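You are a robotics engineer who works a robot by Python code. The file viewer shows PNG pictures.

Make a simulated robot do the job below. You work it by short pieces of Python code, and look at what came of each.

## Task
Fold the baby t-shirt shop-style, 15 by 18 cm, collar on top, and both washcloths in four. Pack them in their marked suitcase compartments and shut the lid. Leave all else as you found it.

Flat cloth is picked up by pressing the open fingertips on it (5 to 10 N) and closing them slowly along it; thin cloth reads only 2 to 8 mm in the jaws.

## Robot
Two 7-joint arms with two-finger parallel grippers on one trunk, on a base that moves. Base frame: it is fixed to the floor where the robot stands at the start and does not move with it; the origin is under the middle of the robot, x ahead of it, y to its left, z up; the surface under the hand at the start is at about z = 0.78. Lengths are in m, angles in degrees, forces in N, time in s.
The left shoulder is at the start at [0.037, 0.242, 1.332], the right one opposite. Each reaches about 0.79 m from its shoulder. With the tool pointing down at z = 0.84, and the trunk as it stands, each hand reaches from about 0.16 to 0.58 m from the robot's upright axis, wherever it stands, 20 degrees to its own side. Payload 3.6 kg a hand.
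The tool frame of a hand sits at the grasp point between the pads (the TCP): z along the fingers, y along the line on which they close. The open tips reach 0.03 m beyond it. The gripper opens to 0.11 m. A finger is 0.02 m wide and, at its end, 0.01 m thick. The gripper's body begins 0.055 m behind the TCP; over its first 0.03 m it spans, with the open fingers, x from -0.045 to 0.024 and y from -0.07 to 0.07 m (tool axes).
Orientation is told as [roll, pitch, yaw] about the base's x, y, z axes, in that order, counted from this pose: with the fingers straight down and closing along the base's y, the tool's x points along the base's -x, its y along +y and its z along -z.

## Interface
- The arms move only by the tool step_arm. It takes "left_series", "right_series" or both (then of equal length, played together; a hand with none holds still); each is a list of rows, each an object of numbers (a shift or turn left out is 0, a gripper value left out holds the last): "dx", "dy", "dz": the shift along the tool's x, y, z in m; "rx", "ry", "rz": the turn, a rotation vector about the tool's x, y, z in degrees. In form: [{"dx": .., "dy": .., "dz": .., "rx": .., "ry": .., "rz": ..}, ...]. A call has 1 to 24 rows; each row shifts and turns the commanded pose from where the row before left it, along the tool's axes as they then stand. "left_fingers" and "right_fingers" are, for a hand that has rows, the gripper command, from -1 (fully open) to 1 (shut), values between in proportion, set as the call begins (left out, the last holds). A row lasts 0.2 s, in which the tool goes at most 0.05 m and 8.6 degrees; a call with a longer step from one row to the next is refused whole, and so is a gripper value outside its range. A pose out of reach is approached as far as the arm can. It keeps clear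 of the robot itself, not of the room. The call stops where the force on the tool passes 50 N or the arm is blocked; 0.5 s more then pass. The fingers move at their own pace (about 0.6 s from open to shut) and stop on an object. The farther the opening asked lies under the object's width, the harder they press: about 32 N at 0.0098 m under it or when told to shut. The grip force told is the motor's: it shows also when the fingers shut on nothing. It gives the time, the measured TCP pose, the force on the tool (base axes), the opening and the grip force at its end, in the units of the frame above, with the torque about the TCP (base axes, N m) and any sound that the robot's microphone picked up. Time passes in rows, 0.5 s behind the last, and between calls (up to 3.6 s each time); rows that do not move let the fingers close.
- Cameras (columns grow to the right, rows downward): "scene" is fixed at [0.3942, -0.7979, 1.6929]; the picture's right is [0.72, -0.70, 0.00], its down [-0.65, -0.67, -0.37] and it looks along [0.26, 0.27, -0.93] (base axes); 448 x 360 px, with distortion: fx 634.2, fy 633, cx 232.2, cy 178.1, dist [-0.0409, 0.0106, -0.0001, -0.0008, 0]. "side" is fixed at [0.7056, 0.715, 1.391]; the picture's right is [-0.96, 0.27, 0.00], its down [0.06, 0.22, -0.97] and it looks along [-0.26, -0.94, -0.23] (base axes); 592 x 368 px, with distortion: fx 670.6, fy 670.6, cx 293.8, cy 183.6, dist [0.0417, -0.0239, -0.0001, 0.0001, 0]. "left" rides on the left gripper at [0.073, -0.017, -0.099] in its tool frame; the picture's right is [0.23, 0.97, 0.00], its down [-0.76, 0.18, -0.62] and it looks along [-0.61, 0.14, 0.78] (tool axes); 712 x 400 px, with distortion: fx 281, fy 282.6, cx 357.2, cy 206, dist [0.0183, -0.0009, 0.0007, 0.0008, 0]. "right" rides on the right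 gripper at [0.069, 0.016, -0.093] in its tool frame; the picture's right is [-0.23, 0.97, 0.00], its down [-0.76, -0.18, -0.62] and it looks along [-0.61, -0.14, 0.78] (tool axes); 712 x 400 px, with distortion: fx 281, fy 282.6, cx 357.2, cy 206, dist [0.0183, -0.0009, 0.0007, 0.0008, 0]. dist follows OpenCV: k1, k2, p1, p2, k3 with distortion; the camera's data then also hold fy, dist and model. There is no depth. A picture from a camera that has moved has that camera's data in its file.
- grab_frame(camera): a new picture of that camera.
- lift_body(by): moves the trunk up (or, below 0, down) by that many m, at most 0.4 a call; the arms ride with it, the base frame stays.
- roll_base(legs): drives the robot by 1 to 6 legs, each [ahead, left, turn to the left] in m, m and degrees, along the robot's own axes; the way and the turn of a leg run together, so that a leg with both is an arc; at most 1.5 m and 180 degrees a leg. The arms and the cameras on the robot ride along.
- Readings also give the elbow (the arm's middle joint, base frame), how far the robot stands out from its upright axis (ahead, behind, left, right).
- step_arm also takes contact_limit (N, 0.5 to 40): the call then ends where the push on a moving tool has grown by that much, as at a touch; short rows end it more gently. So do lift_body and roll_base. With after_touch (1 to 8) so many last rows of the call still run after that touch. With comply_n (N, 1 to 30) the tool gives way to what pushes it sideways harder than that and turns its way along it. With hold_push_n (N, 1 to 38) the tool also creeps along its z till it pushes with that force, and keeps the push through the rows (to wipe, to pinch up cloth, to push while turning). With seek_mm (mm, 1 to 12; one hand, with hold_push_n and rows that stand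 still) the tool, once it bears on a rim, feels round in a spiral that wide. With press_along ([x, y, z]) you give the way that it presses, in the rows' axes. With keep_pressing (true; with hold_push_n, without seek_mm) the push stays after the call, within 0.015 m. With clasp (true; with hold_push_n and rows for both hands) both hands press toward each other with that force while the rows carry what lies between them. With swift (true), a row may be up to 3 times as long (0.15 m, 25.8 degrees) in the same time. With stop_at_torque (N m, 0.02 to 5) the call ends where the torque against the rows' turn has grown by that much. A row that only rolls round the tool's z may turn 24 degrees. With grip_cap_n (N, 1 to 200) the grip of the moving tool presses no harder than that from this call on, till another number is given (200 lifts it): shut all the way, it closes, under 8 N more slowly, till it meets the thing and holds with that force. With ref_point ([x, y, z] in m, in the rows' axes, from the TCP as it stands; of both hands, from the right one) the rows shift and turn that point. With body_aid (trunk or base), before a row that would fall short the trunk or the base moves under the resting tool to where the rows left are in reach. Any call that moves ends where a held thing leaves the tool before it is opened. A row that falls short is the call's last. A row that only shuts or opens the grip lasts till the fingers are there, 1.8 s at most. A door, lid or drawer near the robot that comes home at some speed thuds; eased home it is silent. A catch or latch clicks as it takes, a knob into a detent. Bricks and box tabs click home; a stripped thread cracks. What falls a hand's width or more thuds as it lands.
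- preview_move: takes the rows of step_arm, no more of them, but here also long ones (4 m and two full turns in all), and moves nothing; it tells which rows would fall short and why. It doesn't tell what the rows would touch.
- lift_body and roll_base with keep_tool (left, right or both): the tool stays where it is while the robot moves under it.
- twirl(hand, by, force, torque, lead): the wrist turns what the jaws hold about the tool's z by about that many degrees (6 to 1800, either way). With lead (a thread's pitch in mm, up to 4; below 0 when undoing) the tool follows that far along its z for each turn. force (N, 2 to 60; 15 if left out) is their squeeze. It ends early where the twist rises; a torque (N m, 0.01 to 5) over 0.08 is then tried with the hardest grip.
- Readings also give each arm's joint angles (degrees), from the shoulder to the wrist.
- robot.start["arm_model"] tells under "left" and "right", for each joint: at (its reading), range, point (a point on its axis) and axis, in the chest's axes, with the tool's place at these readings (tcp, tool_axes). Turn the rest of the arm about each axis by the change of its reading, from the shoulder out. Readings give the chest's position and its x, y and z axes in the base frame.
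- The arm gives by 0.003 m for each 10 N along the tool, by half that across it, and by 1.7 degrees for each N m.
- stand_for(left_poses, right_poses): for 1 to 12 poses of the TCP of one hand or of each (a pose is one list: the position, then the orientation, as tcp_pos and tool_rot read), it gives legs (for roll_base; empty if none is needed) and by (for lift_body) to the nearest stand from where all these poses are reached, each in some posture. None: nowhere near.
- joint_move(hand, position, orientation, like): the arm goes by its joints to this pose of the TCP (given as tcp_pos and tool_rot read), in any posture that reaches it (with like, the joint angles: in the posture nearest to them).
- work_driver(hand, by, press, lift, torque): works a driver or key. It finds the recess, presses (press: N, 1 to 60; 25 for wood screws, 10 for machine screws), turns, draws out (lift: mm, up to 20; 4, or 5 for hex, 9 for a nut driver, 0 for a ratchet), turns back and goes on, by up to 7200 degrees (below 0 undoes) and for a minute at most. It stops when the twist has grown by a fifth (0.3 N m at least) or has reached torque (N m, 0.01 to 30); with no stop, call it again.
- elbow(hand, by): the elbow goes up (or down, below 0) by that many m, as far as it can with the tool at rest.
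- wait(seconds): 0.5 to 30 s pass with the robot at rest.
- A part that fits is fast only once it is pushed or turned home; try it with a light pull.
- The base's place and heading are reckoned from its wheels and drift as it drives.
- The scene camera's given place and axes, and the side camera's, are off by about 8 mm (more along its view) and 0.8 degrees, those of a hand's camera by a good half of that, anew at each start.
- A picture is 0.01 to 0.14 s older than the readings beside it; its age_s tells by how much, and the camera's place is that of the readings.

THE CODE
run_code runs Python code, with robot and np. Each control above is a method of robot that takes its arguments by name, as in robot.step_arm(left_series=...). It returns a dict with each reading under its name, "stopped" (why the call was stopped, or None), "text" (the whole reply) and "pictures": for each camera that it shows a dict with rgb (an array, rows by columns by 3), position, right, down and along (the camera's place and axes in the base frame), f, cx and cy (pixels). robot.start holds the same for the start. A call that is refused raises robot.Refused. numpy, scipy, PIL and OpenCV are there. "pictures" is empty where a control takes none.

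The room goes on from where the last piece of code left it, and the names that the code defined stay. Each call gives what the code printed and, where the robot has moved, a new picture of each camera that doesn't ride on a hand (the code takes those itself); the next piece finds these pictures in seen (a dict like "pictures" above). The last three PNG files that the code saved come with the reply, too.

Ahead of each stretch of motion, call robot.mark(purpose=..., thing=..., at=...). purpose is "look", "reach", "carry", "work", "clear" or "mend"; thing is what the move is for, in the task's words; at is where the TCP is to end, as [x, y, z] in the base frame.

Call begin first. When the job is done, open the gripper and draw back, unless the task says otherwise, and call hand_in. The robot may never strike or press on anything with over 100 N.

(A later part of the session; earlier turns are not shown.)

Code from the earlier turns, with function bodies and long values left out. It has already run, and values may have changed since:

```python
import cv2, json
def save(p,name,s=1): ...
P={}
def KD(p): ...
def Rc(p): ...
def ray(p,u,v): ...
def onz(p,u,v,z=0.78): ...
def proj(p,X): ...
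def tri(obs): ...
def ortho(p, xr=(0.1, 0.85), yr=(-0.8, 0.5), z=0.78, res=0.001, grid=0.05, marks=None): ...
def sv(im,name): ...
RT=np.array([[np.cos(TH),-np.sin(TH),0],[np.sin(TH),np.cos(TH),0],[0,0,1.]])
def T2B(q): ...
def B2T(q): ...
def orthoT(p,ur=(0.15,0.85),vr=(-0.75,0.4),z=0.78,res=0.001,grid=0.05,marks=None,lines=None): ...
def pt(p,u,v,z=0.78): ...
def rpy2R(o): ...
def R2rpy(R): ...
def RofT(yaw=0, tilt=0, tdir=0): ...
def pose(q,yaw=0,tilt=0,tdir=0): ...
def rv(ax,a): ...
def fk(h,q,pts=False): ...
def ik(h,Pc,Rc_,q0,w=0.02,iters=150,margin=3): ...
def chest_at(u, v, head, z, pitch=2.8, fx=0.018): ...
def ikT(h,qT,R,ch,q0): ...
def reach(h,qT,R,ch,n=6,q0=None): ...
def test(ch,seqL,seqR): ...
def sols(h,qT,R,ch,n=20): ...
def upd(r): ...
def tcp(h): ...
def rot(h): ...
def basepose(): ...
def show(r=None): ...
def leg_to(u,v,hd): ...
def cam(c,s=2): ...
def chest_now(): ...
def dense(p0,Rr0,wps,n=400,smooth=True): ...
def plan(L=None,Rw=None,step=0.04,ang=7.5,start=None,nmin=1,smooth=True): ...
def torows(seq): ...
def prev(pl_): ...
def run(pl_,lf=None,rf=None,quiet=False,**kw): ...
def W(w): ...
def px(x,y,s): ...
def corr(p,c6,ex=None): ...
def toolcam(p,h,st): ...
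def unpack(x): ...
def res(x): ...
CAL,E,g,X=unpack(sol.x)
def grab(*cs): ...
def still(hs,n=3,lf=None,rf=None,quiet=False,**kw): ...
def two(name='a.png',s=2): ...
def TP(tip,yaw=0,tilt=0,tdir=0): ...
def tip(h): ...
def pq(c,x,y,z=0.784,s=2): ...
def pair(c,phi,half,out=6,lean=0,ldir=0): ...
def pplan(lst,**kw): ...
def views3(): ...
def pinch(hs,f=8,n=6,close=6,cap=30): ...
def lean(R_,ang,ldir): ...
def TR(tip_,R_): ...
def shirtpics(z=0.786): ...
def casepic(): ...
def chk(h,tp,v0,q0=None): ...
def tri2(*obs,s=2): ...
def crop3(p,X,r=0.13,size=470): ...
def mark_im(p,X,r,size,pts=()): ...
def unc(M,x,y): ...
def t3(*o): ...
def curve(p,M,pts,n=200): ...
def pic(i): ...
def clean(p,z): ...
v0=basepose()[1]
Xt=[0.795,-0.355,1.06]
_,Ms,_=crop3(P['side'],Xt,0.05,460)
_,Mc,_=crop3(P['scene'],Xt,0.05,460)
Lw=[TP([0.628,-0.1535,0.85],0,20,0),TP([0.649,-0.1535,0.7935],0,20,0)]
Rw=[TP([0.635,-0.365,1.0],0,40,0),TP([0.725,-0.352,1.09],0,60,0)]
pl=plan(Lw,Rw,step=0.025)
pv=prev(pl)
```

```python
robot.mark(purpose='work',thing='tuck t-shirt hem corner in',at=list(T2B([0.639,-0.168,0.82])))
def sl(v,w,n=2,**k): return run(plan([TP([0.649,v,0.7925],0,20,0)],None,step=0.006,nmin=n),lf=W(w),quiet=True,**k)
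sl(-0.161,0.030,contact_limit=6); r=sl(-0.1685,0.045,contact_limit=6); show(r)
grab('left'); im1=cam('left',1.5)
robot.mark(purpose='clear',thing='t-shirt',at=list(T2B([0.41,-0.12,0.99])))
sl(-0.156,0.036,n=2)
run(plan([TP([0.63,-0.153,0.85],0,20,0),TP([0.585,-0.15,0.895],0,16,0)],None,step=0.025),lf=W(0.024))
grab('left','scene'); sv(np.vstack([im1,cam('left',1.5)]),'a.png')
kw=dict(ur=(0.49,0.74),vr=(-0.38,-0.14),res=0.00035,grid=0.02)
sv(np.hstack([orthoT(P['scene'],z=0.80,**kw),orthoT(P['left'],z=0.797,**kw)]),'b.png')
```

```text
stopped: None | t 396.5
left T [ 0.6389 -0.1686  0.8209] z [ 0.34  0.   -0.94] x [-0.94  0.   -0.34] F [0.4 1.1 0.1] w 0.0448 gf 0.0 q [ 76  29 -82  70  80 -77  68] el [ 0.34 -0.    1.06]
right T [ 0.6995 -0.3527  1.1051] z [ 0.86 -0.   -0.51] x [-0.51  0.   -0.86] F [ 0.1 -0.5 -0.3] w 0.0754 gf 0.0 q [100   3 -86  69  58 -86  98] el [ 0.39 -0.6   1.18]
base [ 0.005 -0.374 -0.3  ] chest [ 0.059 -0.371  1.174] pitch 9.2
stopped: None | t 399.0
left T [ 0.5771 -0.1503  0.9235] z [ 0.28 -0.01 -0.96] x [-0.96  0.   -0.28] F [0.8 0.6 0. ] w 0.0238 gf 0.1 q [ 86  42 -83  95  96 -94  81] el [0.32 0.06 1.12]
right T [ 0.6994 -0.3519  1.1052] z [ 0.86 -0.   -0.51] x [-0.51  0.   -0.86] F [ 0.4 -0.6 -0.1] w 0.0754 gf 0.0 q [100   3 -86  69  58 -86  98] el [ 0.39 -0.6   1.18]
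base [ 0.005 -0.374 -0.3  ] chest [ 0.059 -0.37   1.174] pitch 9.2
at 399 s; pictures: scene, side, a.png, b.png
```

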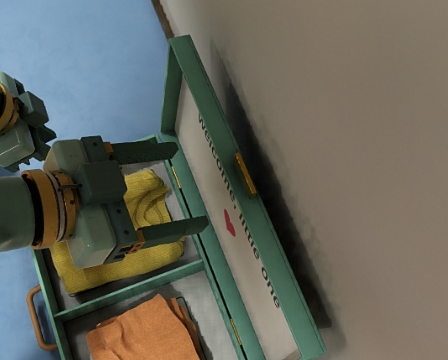

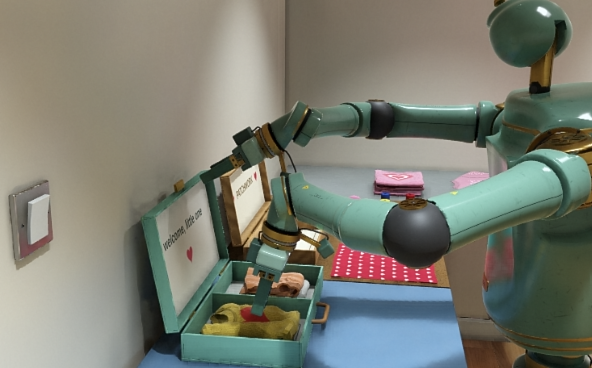

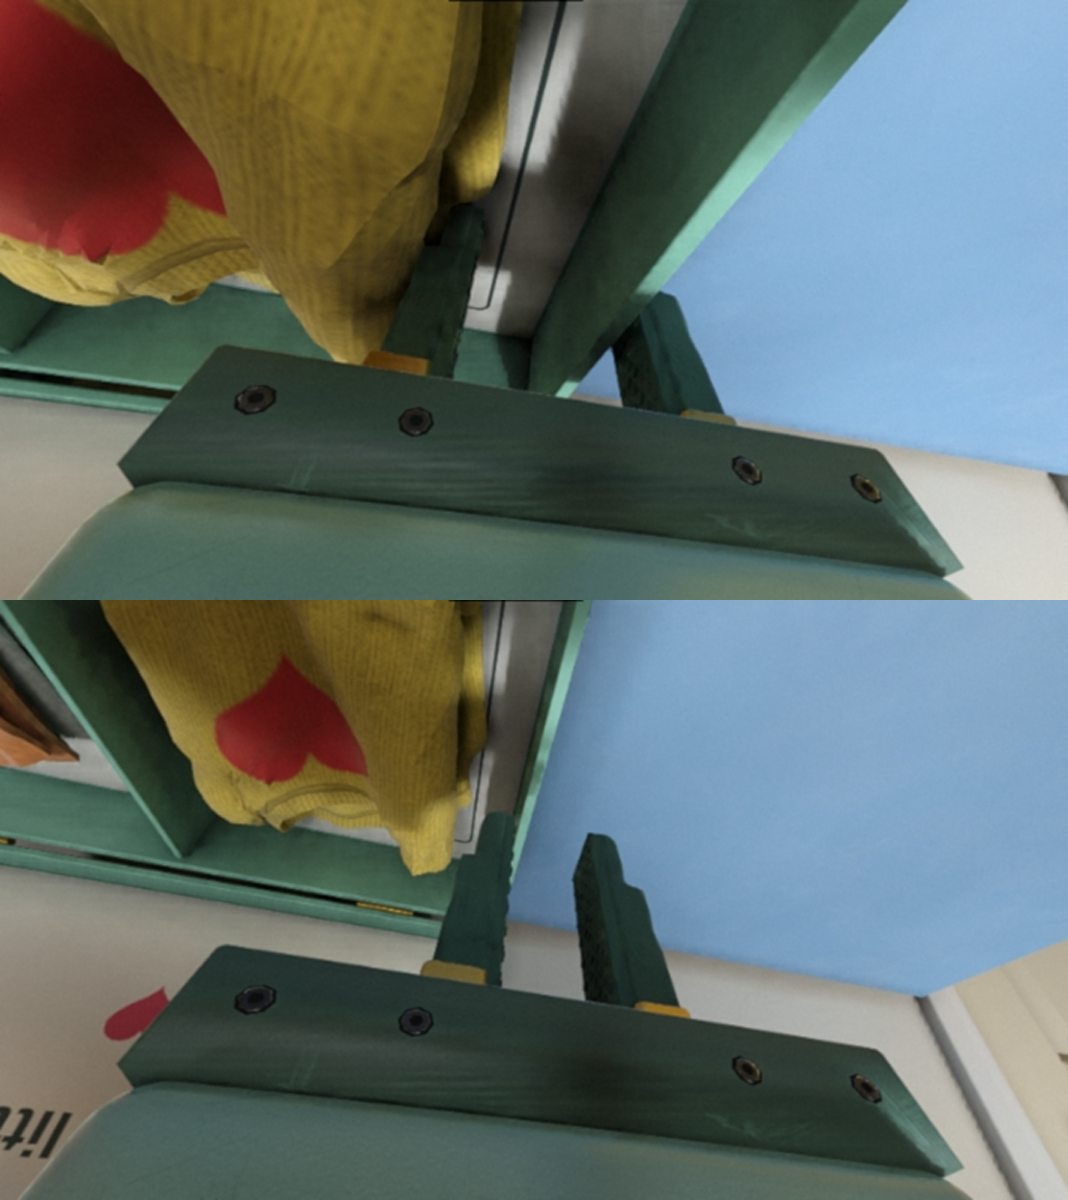

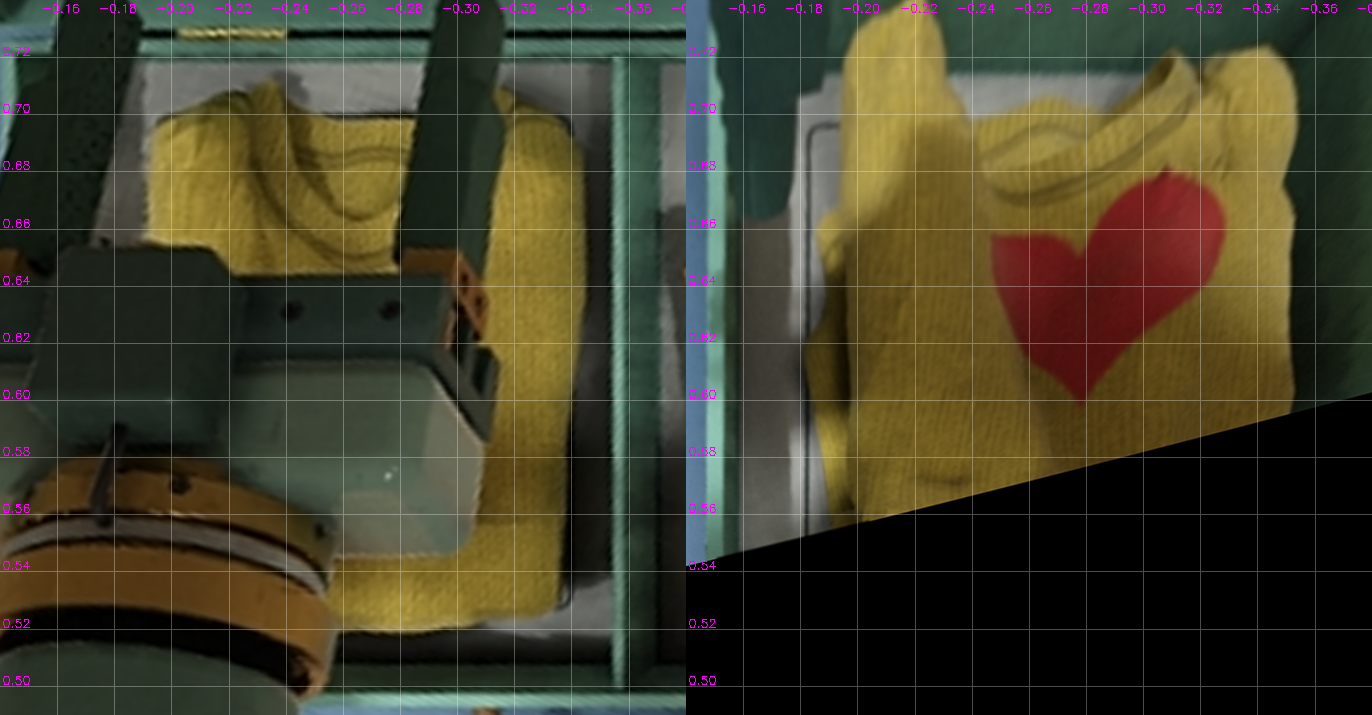

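```python
import inspect
print(tip('left'),tip('right'),tcp('left'),tcp('right'))
grab('scene','side','right','left')
from PIL import Image
for c in ('scene','side','right'):
    im=Image.fromarray(P[c]['rgb']); im=im.resize((im.width*2,im.height*2),Image.LANCZOS); im.save(f'/tmp/now_{c}.png')
```

```text
[ 0.58545136 -0.15050483  0.89469158] [ 0.72527461 -0.35198892  1.09001901] [ 0.57708234 -0.15031854  0.9235    ] [ 0.69939924 -0.35193656  1.1052    ]
at 399 s; pictures: now_scene.png, now_side.png, now_right.png
```

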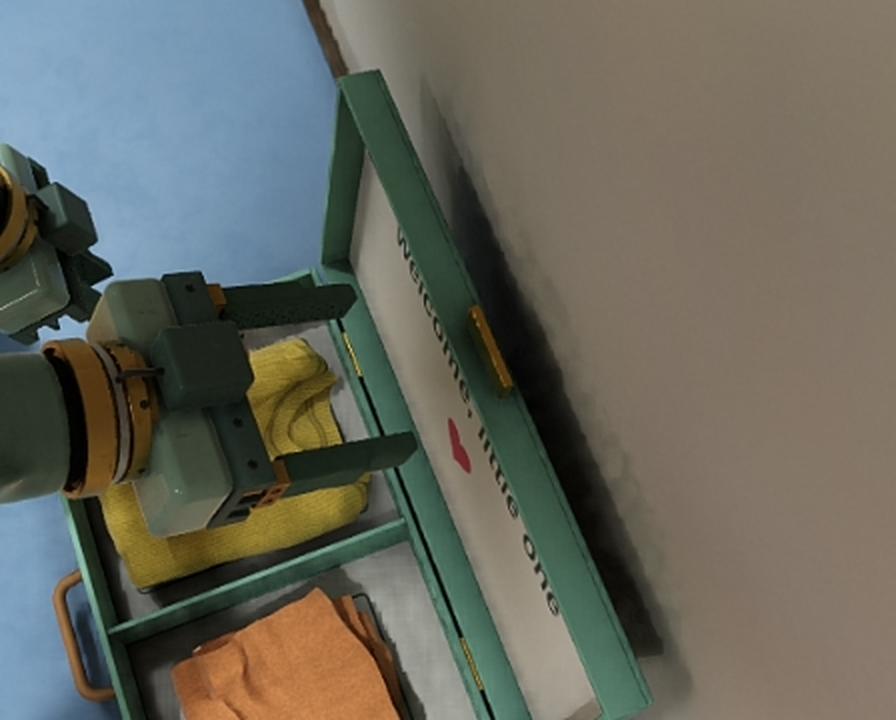

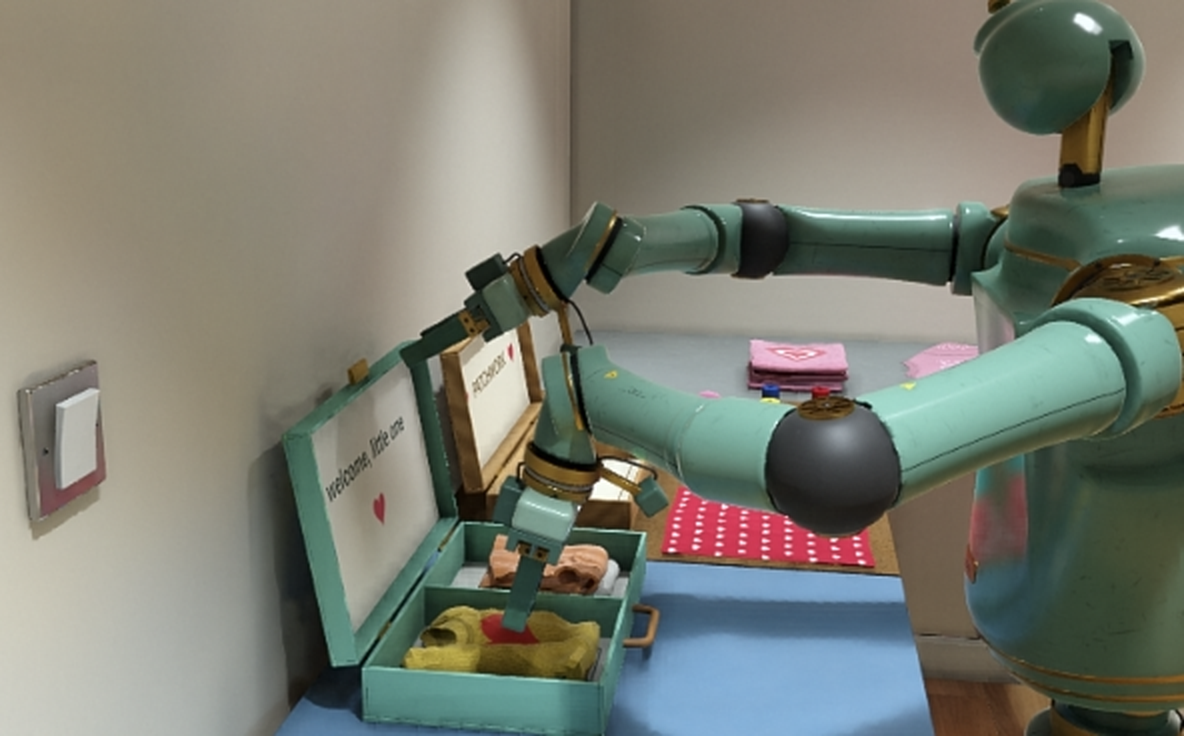

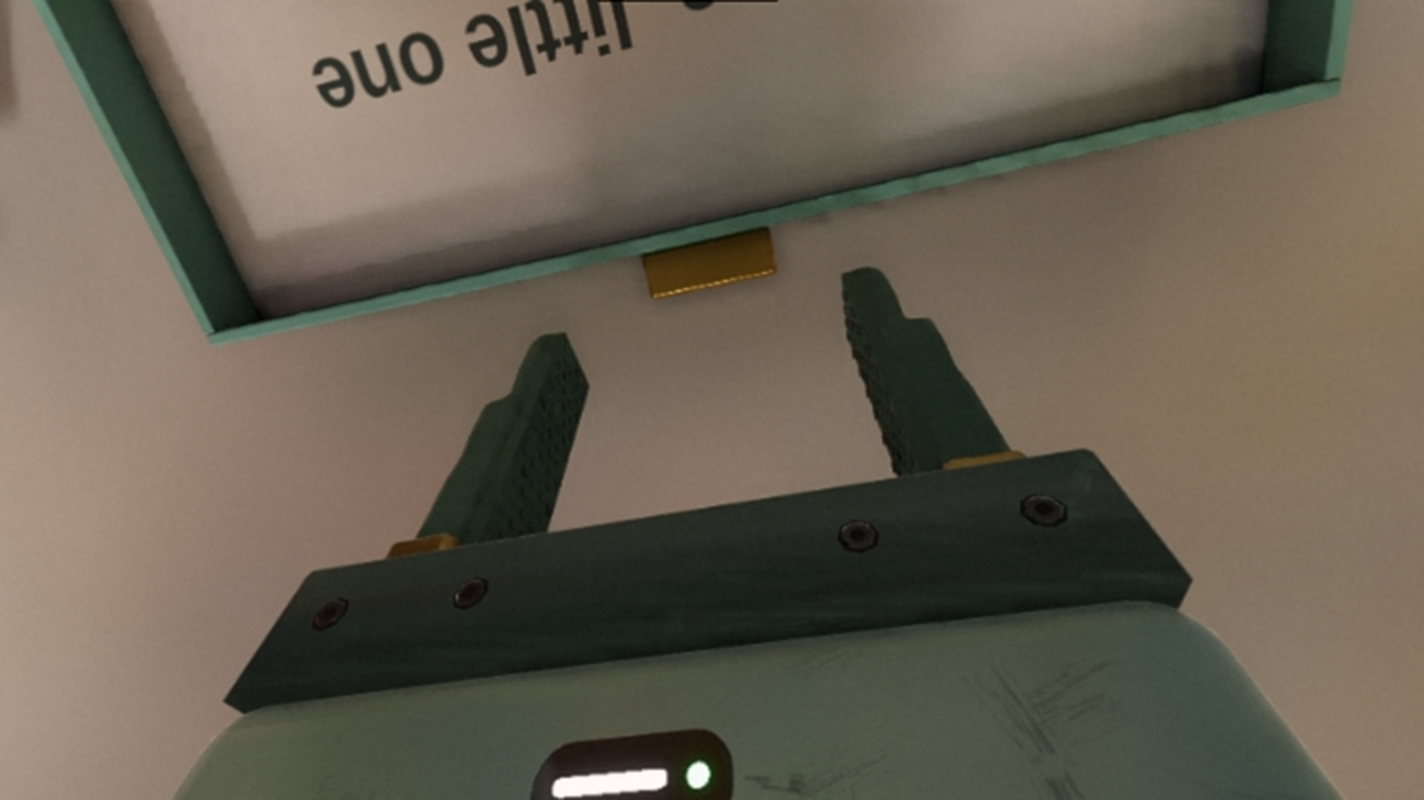

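```python
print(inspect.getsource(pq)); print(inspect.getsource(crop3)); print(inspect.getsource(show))
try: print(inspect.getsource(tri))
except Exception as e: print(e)
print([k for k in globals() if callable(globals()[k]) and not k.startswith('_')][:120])
im=cam('right',2)
sv(cv2.resize(im[190:350,600:830],None,fx=5,fy=5,interpolation=cv2.INTER_CUBIC),'a.png')
s=cam('side',2)
sv(cv2.resize(s[320:720,240:520],None,fx=2.5,fy=2.5,interpolation=cv2.INTER_CUBIC),'b.png')
```

```text
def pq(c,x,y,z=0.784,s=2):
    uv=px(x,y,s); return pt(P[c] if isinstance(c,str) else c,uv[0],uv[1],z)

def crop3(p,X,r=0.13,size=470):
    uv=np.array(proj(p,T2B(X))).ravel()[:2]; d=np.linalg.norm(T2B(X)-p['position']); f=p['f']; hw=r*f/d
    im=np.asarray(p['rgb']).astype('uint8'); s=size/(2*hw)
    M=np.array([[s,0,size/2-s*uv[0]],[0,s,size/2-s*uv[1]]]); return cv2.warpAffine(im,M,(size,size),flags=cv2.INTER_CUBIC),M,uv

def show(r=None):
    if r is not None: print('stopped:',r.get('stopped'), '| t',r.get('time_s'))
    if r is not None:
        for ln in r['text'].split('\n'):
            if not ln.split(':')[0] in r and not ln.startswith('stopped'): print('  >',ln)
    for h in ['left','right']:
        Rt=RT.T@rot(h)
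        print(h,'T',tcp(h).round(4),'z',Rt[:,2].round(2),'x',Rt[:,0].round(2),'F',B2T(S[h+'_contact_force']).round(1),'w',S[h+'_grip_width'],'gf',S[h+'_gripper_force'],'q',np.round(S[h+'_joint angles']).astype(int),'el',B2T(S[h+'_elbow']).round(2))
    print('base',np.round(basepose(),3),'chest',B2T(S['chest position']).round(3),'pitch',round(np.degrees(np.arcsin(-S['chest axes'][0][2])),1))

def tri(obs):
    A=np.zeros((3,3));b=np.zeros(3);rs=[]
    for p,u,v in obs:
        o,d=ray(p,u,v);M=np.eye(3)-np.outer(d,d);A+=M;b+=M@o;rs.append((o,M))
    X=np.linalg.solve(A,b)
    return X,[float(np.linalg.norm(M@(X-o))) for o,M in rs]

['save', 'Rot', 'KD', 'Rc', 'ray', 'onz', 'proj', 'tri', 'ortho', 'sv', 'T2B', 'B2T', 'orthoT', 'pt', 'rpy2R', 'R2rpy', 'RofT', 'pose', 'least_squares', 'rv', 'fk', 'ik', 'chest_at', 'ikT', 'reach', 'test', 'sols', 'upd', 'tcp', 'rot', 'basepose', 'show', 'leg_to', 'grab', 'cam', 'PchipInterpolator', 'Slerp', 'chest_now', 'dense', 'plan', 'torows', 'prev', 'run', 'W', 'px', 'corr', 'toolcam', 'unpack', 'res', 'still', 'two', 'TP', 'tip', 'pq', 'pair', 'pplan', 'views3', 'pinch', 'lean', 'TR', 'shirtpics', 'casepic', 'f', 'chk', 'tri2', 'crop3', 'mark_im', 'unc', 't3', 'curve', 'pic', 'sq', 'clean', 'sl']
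at 399 s; pictures: a.png, b.png
```

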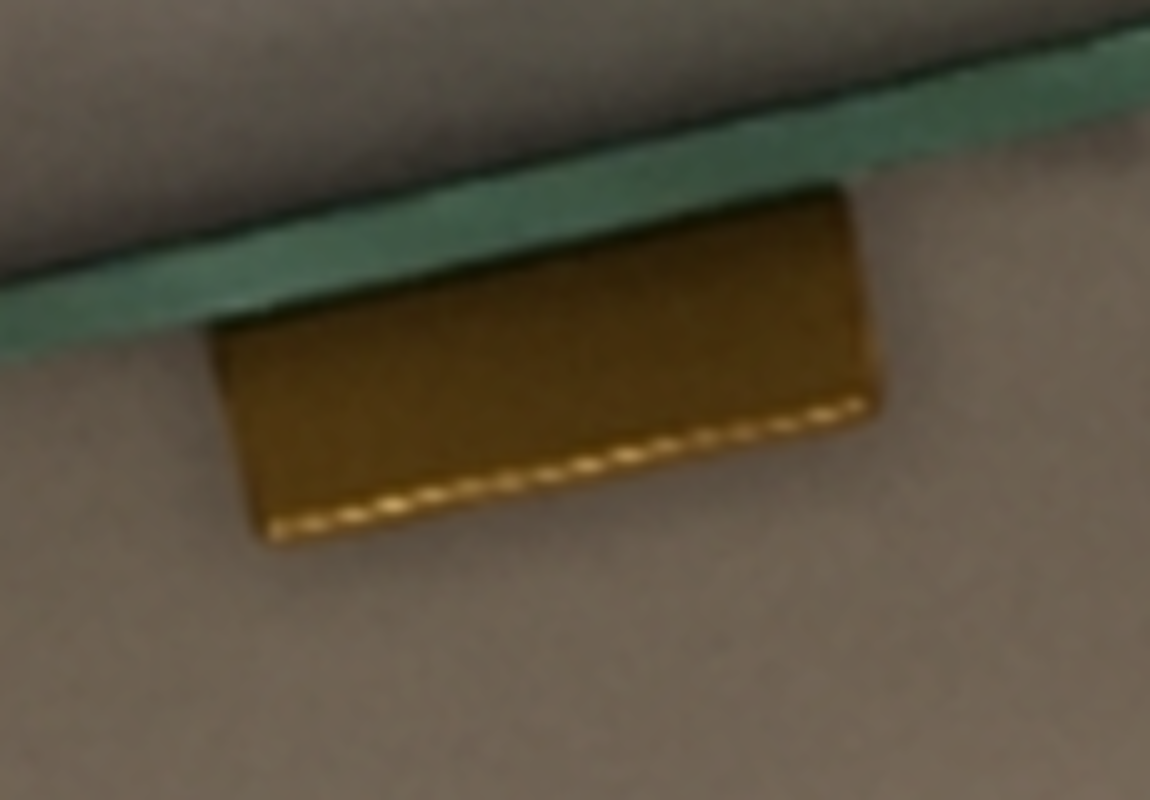

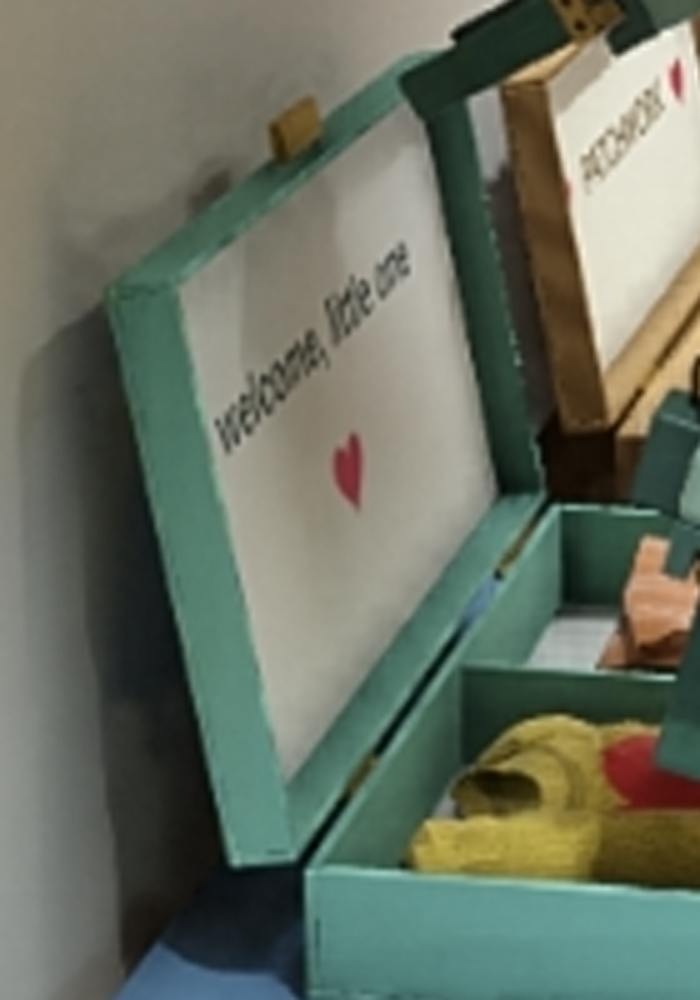

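```python
def rayT(c,x,y,s=2):
    o,d=ray(P[c],*px(x,y,s)); return B2T(o),B2T(d)
def onv(c,x,y,v,s=2):
    o,d=rayT(c,x,y,s); return (o+d*(v-o[1])/d[1]).round(4)
# rim outer corners in right cam
for nm,(a,b),w in [('rim',((209,344),(1340,96)),0.397),('tabtop',((652,299),(776.5,273)),0.05)]:
    o,d1=rayT('right',*a);o,d2=rayT('right',*b)
    # scale so both have same u, separated by w
    t1=1/d1[0];t2=1/d2[0]; k=w/np.linalg.norm(d1*t1-d2*t2)
    print(nm,(o+k*t1*d1).round(4),(o+k*t2*d2).round(4))
print('cam',o)
def sd(x,y): return (240+x/2.5,320+y/2.5)
print('tab left top', tri2(('right',776.5,273),('side',*sd(274,126))), tri2(('right',776.5,273),('scene',473,309)), tri2(('side',*sd(274,126)),('scene',473,309)))
print('tab right top', tri2(('right',652,299),('side',*sd(314,98))), tri2(('right',652,299),('scene',508,390)), tri2(('side',*sd(314,98)),('scene',508,390)))
print('rim left', tri2(('right',1340,96),('side',*sd(176,282))), tri2(('right',1340,96),('scene',340,79)), tri2(('side',*sd(176,282)),('scene',340,79)))
print('hinge L', tri2(('side',*sd(360,776)),('scene',352,354)))
print('hinge R', tri2(('side',*sd(512,553)),('scene',473,664)))
print('lid back L corner rim', onv('side',*sd(297,860),-0.154),'top',onv('side',*sd(230,866),-0.154),'case back L',onv('side',*sd(305,869),-0.154),'lid front rim',onv('side',*sd(176,282),-0.154),'top',onv('side',*sd(106,296),-0.154))
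s=cam('scene',2)
sv(cv2.resize(s[40:720,280:700],None,fx=2,fy=2,interpolation=cv2.INTER_CUBIC),'a.png')
```

```text
rim [ 0.7717 -0.5566  1.0541] [ 0.7717 -0.1596  1.0594]
tabtop [ 0.7916 -0.3798  1.0717] [ 0.7916 -0.3298  1.0722]
cam [ 0.56825149 -0.33031304  1.09136039]
tab left top (array([ 0.7868, -0.3293,  1.0707]), array([0.002, 0.002])) (array([ 0.7812, -0.33  ,  1.073 ]), array([0.0003, 0.0003])) (array([ 0.784 , -0.3278,  1.0686]), array([0.0021, 0.0021]))
tab right top (array([ 0.7853, -0.378 ,  1.0708]), array([0.0015, 0.0015])) (array([ 0.7817, -0.3785,  1.0722]), array([0.001, 0.001])) (array([ 0.7836, -0.378 ,  1.069 ]), array([0.0017, 0.0017]))
rim left (array([ 0.7687, -0.1605,  1.0561]), array([0.0038, 0.0038])) (array([ 0.766 , -0.1618,  1.061 ]), array([0.0023, 0.0023])) (array([ 0.7658, -0.1549,  1.0541]), array([0., 0.]))
hinge L (array([ 0.7267, -0.2347,  0.8331]), array([0., 0.]))
hinge R (array([ 0.7269, -0.4744,  0.8356]), array([0.0001, 0.0001]))
lid back L corner rim [ 0.7261 -0.154   0.8362] top [ 0.7517 -0.154   0.8317] case back L [ 0.7232 -0.154   0.8329] lid front rim [ 0.7655 -0.154   1.0544] top [ 0.7915 -0.154   1.0477]
at 399 s; pictures: a.png
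```

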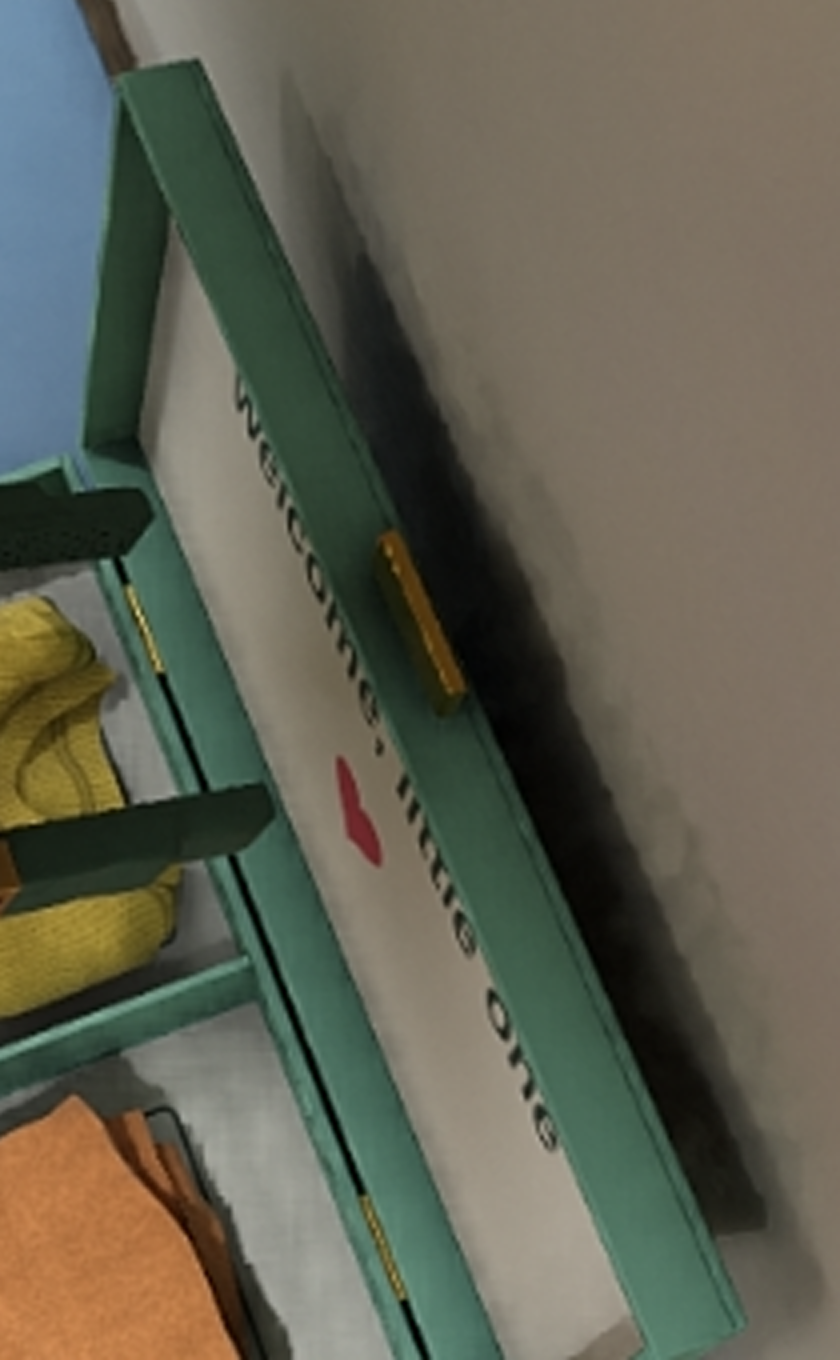

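```python
Hn=np.array([0.7260,0.834]); G0=np.array([0.7838,1.0685]); vt=-0.3535
def gpose(G,v,ln,d=0.007):
    a=np.radians(ln); return TP([G[0]+d*np.sin(a),v,G[1]-d*np.cos(a)],0,ln,0)
Lw=[TP([0.53,-0.13,0.93],0,16,0),TP([0.41,-0.08,0.94],0,16,0)]
Rw=[gpose(G0,vt,60,-0.045),gpose(G0,vt,60,-0.018)]
Rw[0]=((tcp('right')+Rw[1][0])/2,Rw[1][1])
pl=plan(Lw,Rw,step=0.03)
pv=prev(pl)
if 'every row' in pv['text']:
    robot.mark(purpose='reach',thing='tab of the suitcase lid',at=list(T2B(gpose(G0,vt,60)[0])))
    P0r=P['right']
    r=run(pl,lf=-1,rf=W(0.07))
    grab('right','side','scene','left')
    sv(cam('right',2),'a.png')
    sv(np.hstack([cam('side',4)[560:1160,500:1200],cam('scene',4)[400:1000,550:1250]]),'b.png')
```

```text
preview 7 rows: every row is in reach
stopped: None | t 400.8
left T [ 0.401  -0.0807  0.9705] z [ 0.28  0.01 -0.96] x [-0.96  0.   -0.28] F [ 0.2  0.6 -0.8] w 0.11 gf 0.0 q [  89   74  -83  137  103 -100   95] el [0.19 0.16 1.15]
right T [ 0.7422 -0.3527  1.0921] z [ 0.87 -0.   -0.5 ] x [-0.5   0.01 -0.87] F [-0.1 -0.6  0. ] w 0.0704 gf 0.1 q [ 99  -2 -86  53  54 -73  89] el [ 0.39 -0.57  1.17]
base [ 0.005 -0.374 -0.3  ] chest [ 0.059 -0.37   1.174] pitch 9.2
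at 401 s; pictures: scene, side, a.png, b.png
```

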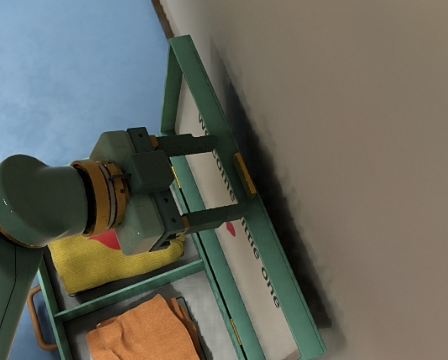

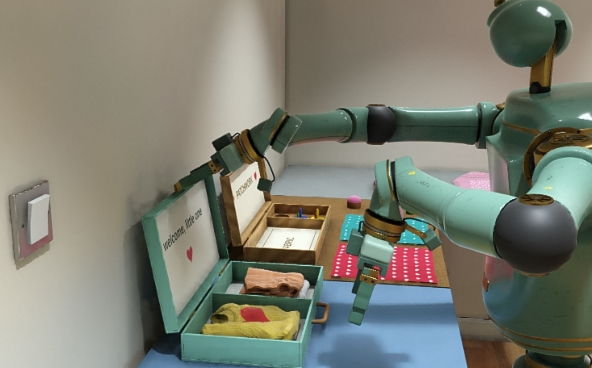

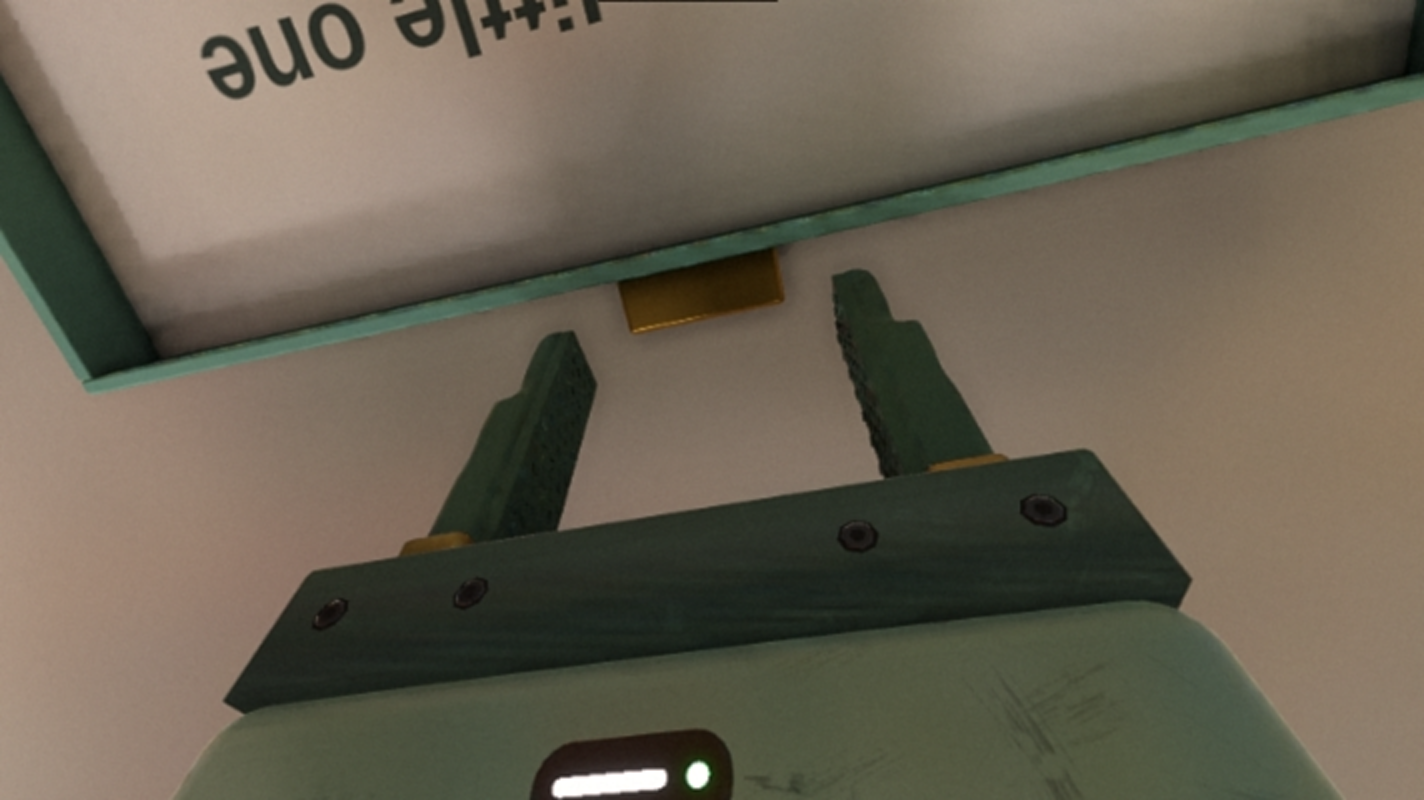

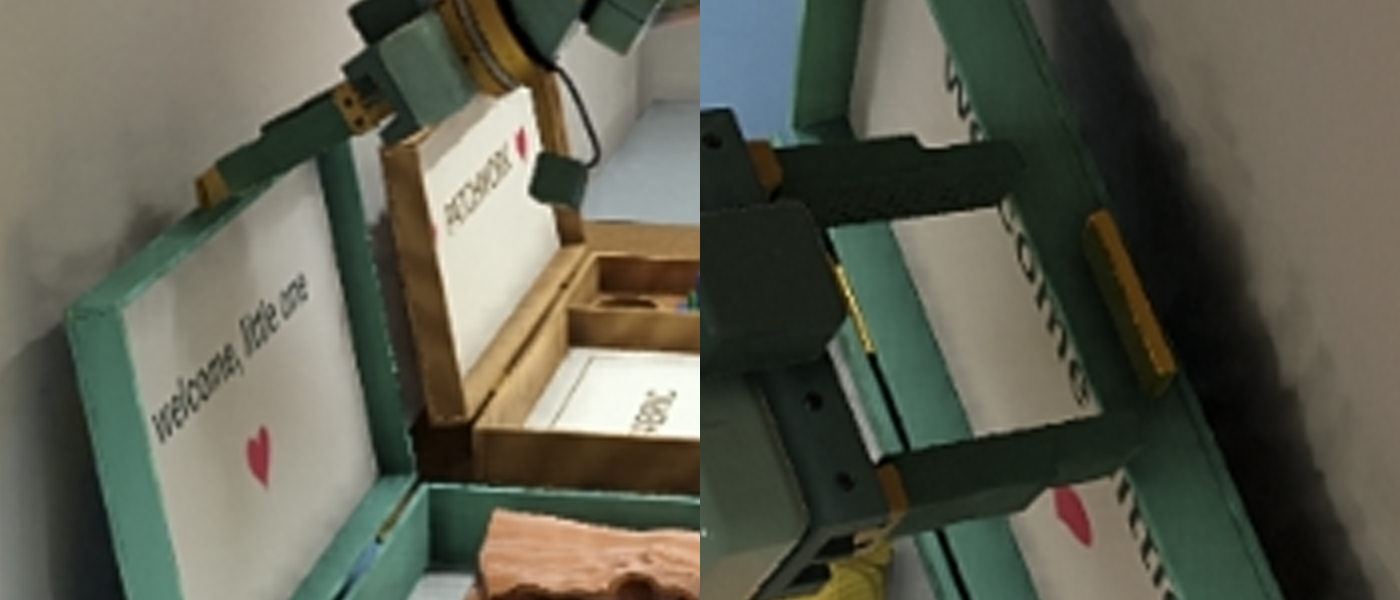

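```python
print('tab R',tri2((P0r,652,299),('right',632,334)),'tab L',tri2((P0r,776.5,273),('right',784,302)))
print('rim R',tri2((P0r,209,344),('right',87,393)))
o,d1=rayT('right',632,334);o,d2=rayT('right',784,302)
t1=1/d1[0];t2=1/d2[0]; k=0.05/np.linalg.norm(d1*t1-d2*t2); print('tab by width',o+k*t1*d1,o+k*t2*d2)
Rt=RT.T@rot('right'); c=tcp('right')
for sy in (-1,1):
    for sx in (1,-1):
        X=c+Rt@np.array([0.01*sx,0.0352*sy,0.03]); print(sy,sx,X.round(4),np.array(proj(P['right'],T2B(X))).ravel()[:2]*2+0.5, 'scene',np.array(proj(P['scene'],T2B(X))).ravel()[:2]*4+1.5-[550-700,400],'side',np.array(proj(P['side'],T2B(X))).ravel()[:2]*4+1.5-[500,560])
for xy in [(573,332),(833,276)]:
    o,d=rayT('right',*xy); ot=Rt.T@(o-c); dt=Rt.T@d; print((ot+dt*(0.03-ot[2])/dt[2]).round(4))
im=cam('right',2)
sv(cv2.resize(im[220:440,500:920],None,fx=3.3,fy=3.3,interpolation=cv2.INTER_CUBIC),'a.png')
```

```text
tab R (array([ 0.7832, -0.3778,  1.0725]), array([0.0002, 0.0002])) tab L (array([ 0.7826, -0.3299,  1.0729]), array([0.0001, 0.0001]))
rim R (array([ 0.7669, -0.5511,  1.0552]), array([0.0002, 0.0002]))
tab by width [ 0.79184044 -0.37993811  1.07241784] [ 0.79184044 -0.32993906  1.07272608]
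-1 1 [ 0.7631 -0.3879  1.0683] [574.13036317 328.32374381] scene [1113.11743609  437.4334761 ] side [278.52917043 158.54409441]
-1 -1 [ 0.7731 -0.388   1.0857] [599.82981724 385.57353824] scene [1150.73627128  402.47830426] side [259.58536657 125.3130371 ]
1 1 [ 0.7634 -0.3175  1.0687] [828.9855018  273.15998015] scene [1017.19136788  206.36585598] side [237.44840326 188.97534661]
1 -1 [ 0.7733 -0.3176  1.0861] [836.59167852 338.43852284] scene [1051.35633976  167.52968865] side [217.46003964 154.11551047]
[ 0.009 -0.036  0.03 ]
[0.009  0.0361 0.03  ]
at 401 s; pictures: a.png
```

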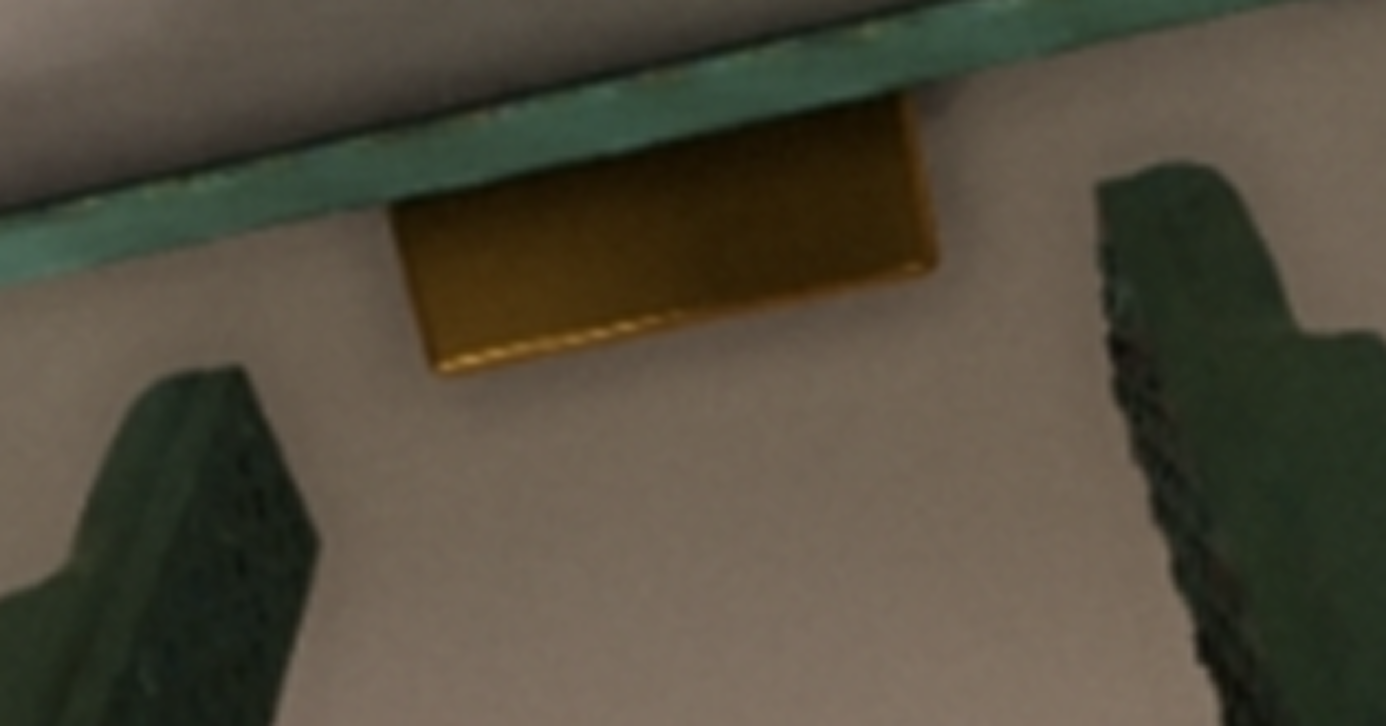

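```python
G0=np.array([0.7847,1.068]); vt=-0.3538; DD=0.008
pl=plan(None,[gpose(G0,vt,60,DD)],step=0.01)
robot.mark(purpose='reach',thing='tab of the suitcase lid',at=list(T2B(gpose(G0,vt,60,DD)[0])))
r=run(pl,contact_limit=4)
if not r['stopped']:
    r=still(['right'],n=3,rf=1,grip_cap_n=15)
grab('right','side','scene','left')
sv(cam('right',2),'a.png')
sv(np.hstack([cam('side',4)[560:1160,500:1200],cam('scene',4)[400:1000,550:1250]]),'b.png')
```

```text
stopped: None | t 402.3
left T [ 0.4015 -0.0811  0.9704] z [ 0.27  0.01 -0.96] x [-0.96  0.   -0.27] F [ 0.7  0.6 -0.1] w 0.11 gf 0.1 q [  89   74  -83  137  103 -101   95] el [0.19 0.16 1.15]
right T [ 0.7653 -0.3538  1.0791] z [ 0.86  0.   -0.5 ] x [-0.5  -0.01 -0.86] F [ 0.2 -0.6 -0.2] w 0.0704 gf 0.1 q [ 98  -7 -86  41  53 -65  81] el [ 0.38 -0.55  1.17]
base [ 0.005 -0.374 -0.3  ] chest [ 0.059 -0.37   1.174] pitch 9.2
stopped: None | t 404.3
left T [ 0.4015 -0.0809  0.9703] z [ 0.27  0.01 -0.96] x [-0.96  0.   -0.27] F [ 0.7  0.4 -0.1] w 0.11 gf 0.0 q [  89   74  -83  137  103 -101   95] el [0.19 0.16 1.15]
right T [ 0.7658 -0.3541  1.0788] z [ 0.86  0.   -0.5 ] x [-0.5  -0.01 -0.86] F [-0.7  0.8 -0.2] w 0.0498 gf 12.5 q [ 98  -7 -86  41  53 -65  80] el [ 0.38 -0.55  1.17]
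base [ 0.005 -0.374 -0.3  ] chest [ 0.059 -0.37   1.174] pitch 9.2
at 404 s; pictures: scene, side, a.png, b.png
```

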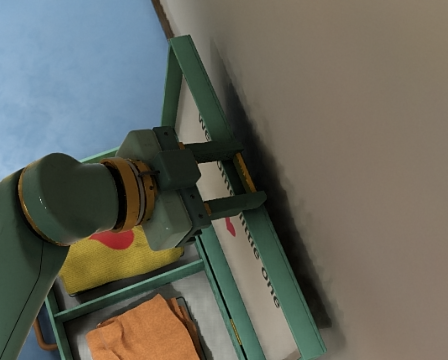

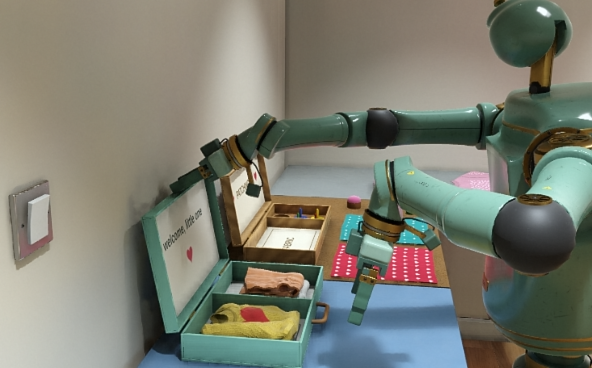

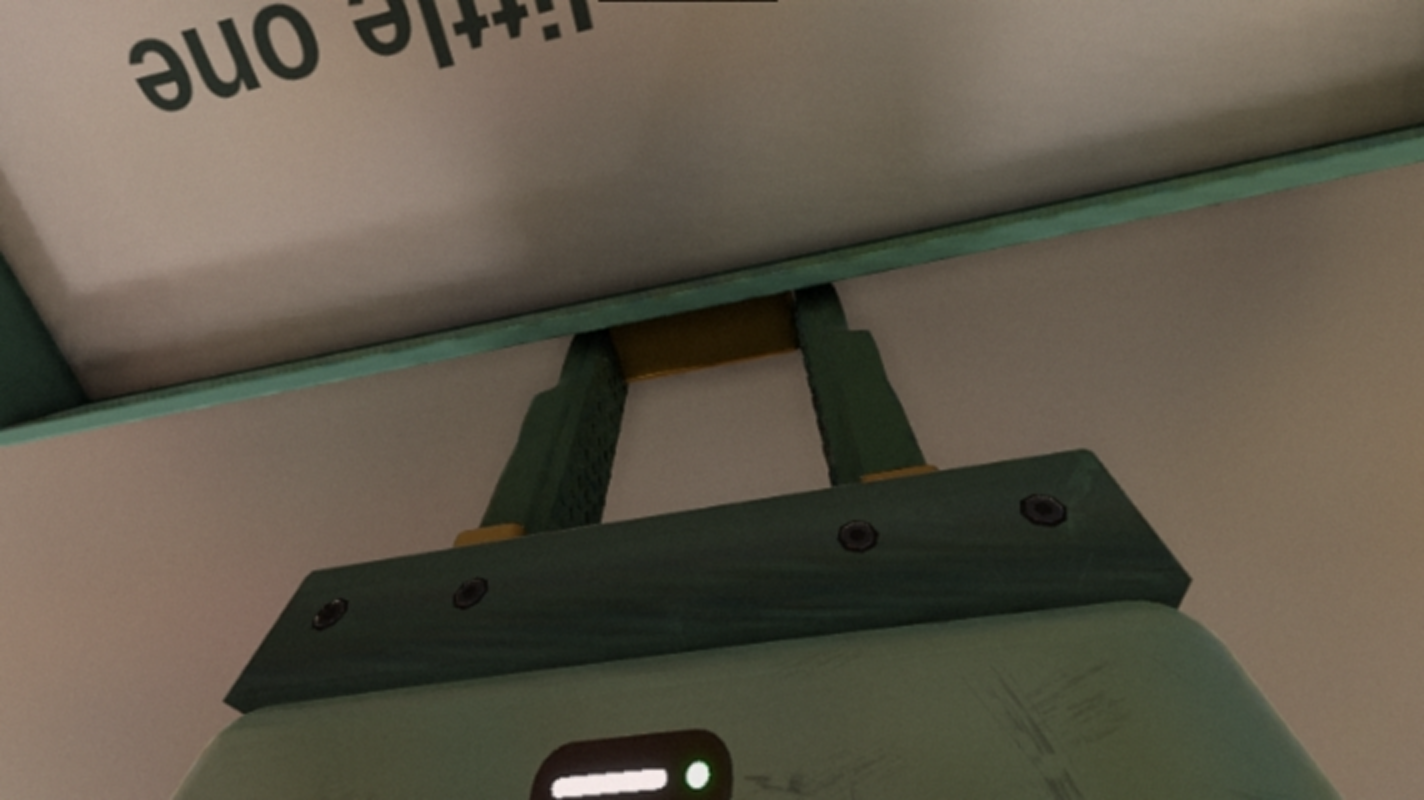

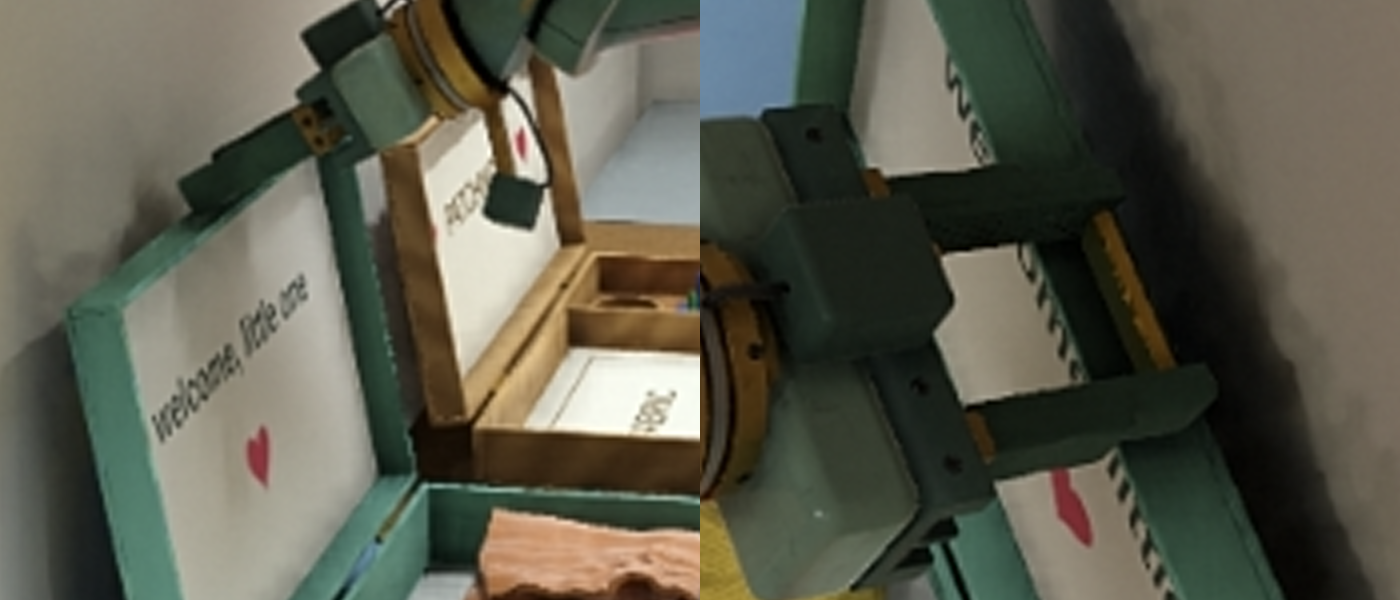

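```python
Hn=np.array([0.7260,0.8345]); dG=G0-Hn; RG=np.linalg.norm(dG); aG=np.degrees(np.arctan2(dG[1],-dG[0])); TH0=100.2; OFF=aG-TH0; print(RG,aG,OFF)
def lnf(th): return 42+18*th/TH0
def arcpose(th,dr=0,dv=0):
    a=np.radians(th+OFF); G=Hn+(RG+dr)*np.array([-np.cos(a),np.sin(a)]); return gpose(G,vt+dv,lnf(th),DD)
def arcplan(ths,**k): return {'right':[(tcp('right'),rot('right'))]+[arcpose(t,**k) for t in ths]}
pv=prev(arcplan(np.linspace(96,0,24)))
ths=[99,96.5,93,89,85,81,77,73,69,66]
if 'every row' in pv['text']:
    robot.mark(purpose='work',thing='suitcase lid',at=list(T2B(arcpose(0)[0])))
    r=run(arcplan(ths))
    grab('right','side','scene','left')
    sv(cam('right',2),'a.png')
    sv(np.hstack([cam('side',3)[400:1100,350:1100],cam('scene',2)[20:720,0:700]]),'b.png')
```

```text
0.24076532142316512 104.11127567381753 3.911275673817528
preview 24 rows: every row is in reach
stopped: None | t 406.7
left T [ 0.4015 -0.0808  0.9703] z [ 0.27  0.01 -0.96] x [-0.96  0.   -0.27] F [ 0.5  0.6 -0.5] w 0.11 gf 0.2 q [  89   73  -83  137  102 -100   95] el [0.19 0.16 1.16]
right T [ 0.6248 -0.3533  1.0729] z [ 0.82 -0.   -0.57] x [-0.57  0.   -0.82] F [ 1.   2.3 -0.3] w 0.0498 gf 16.2 q [  97    9  -86   89   65 -102  113] el [ 0.39 -0.63  1.16]
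base [ 0.005 -0.374 -0.3  ] chest [ 0.059 -0.37   1.176] pitch 9.1
at 407 s; pictures: scene, side, a.png, b.png
```

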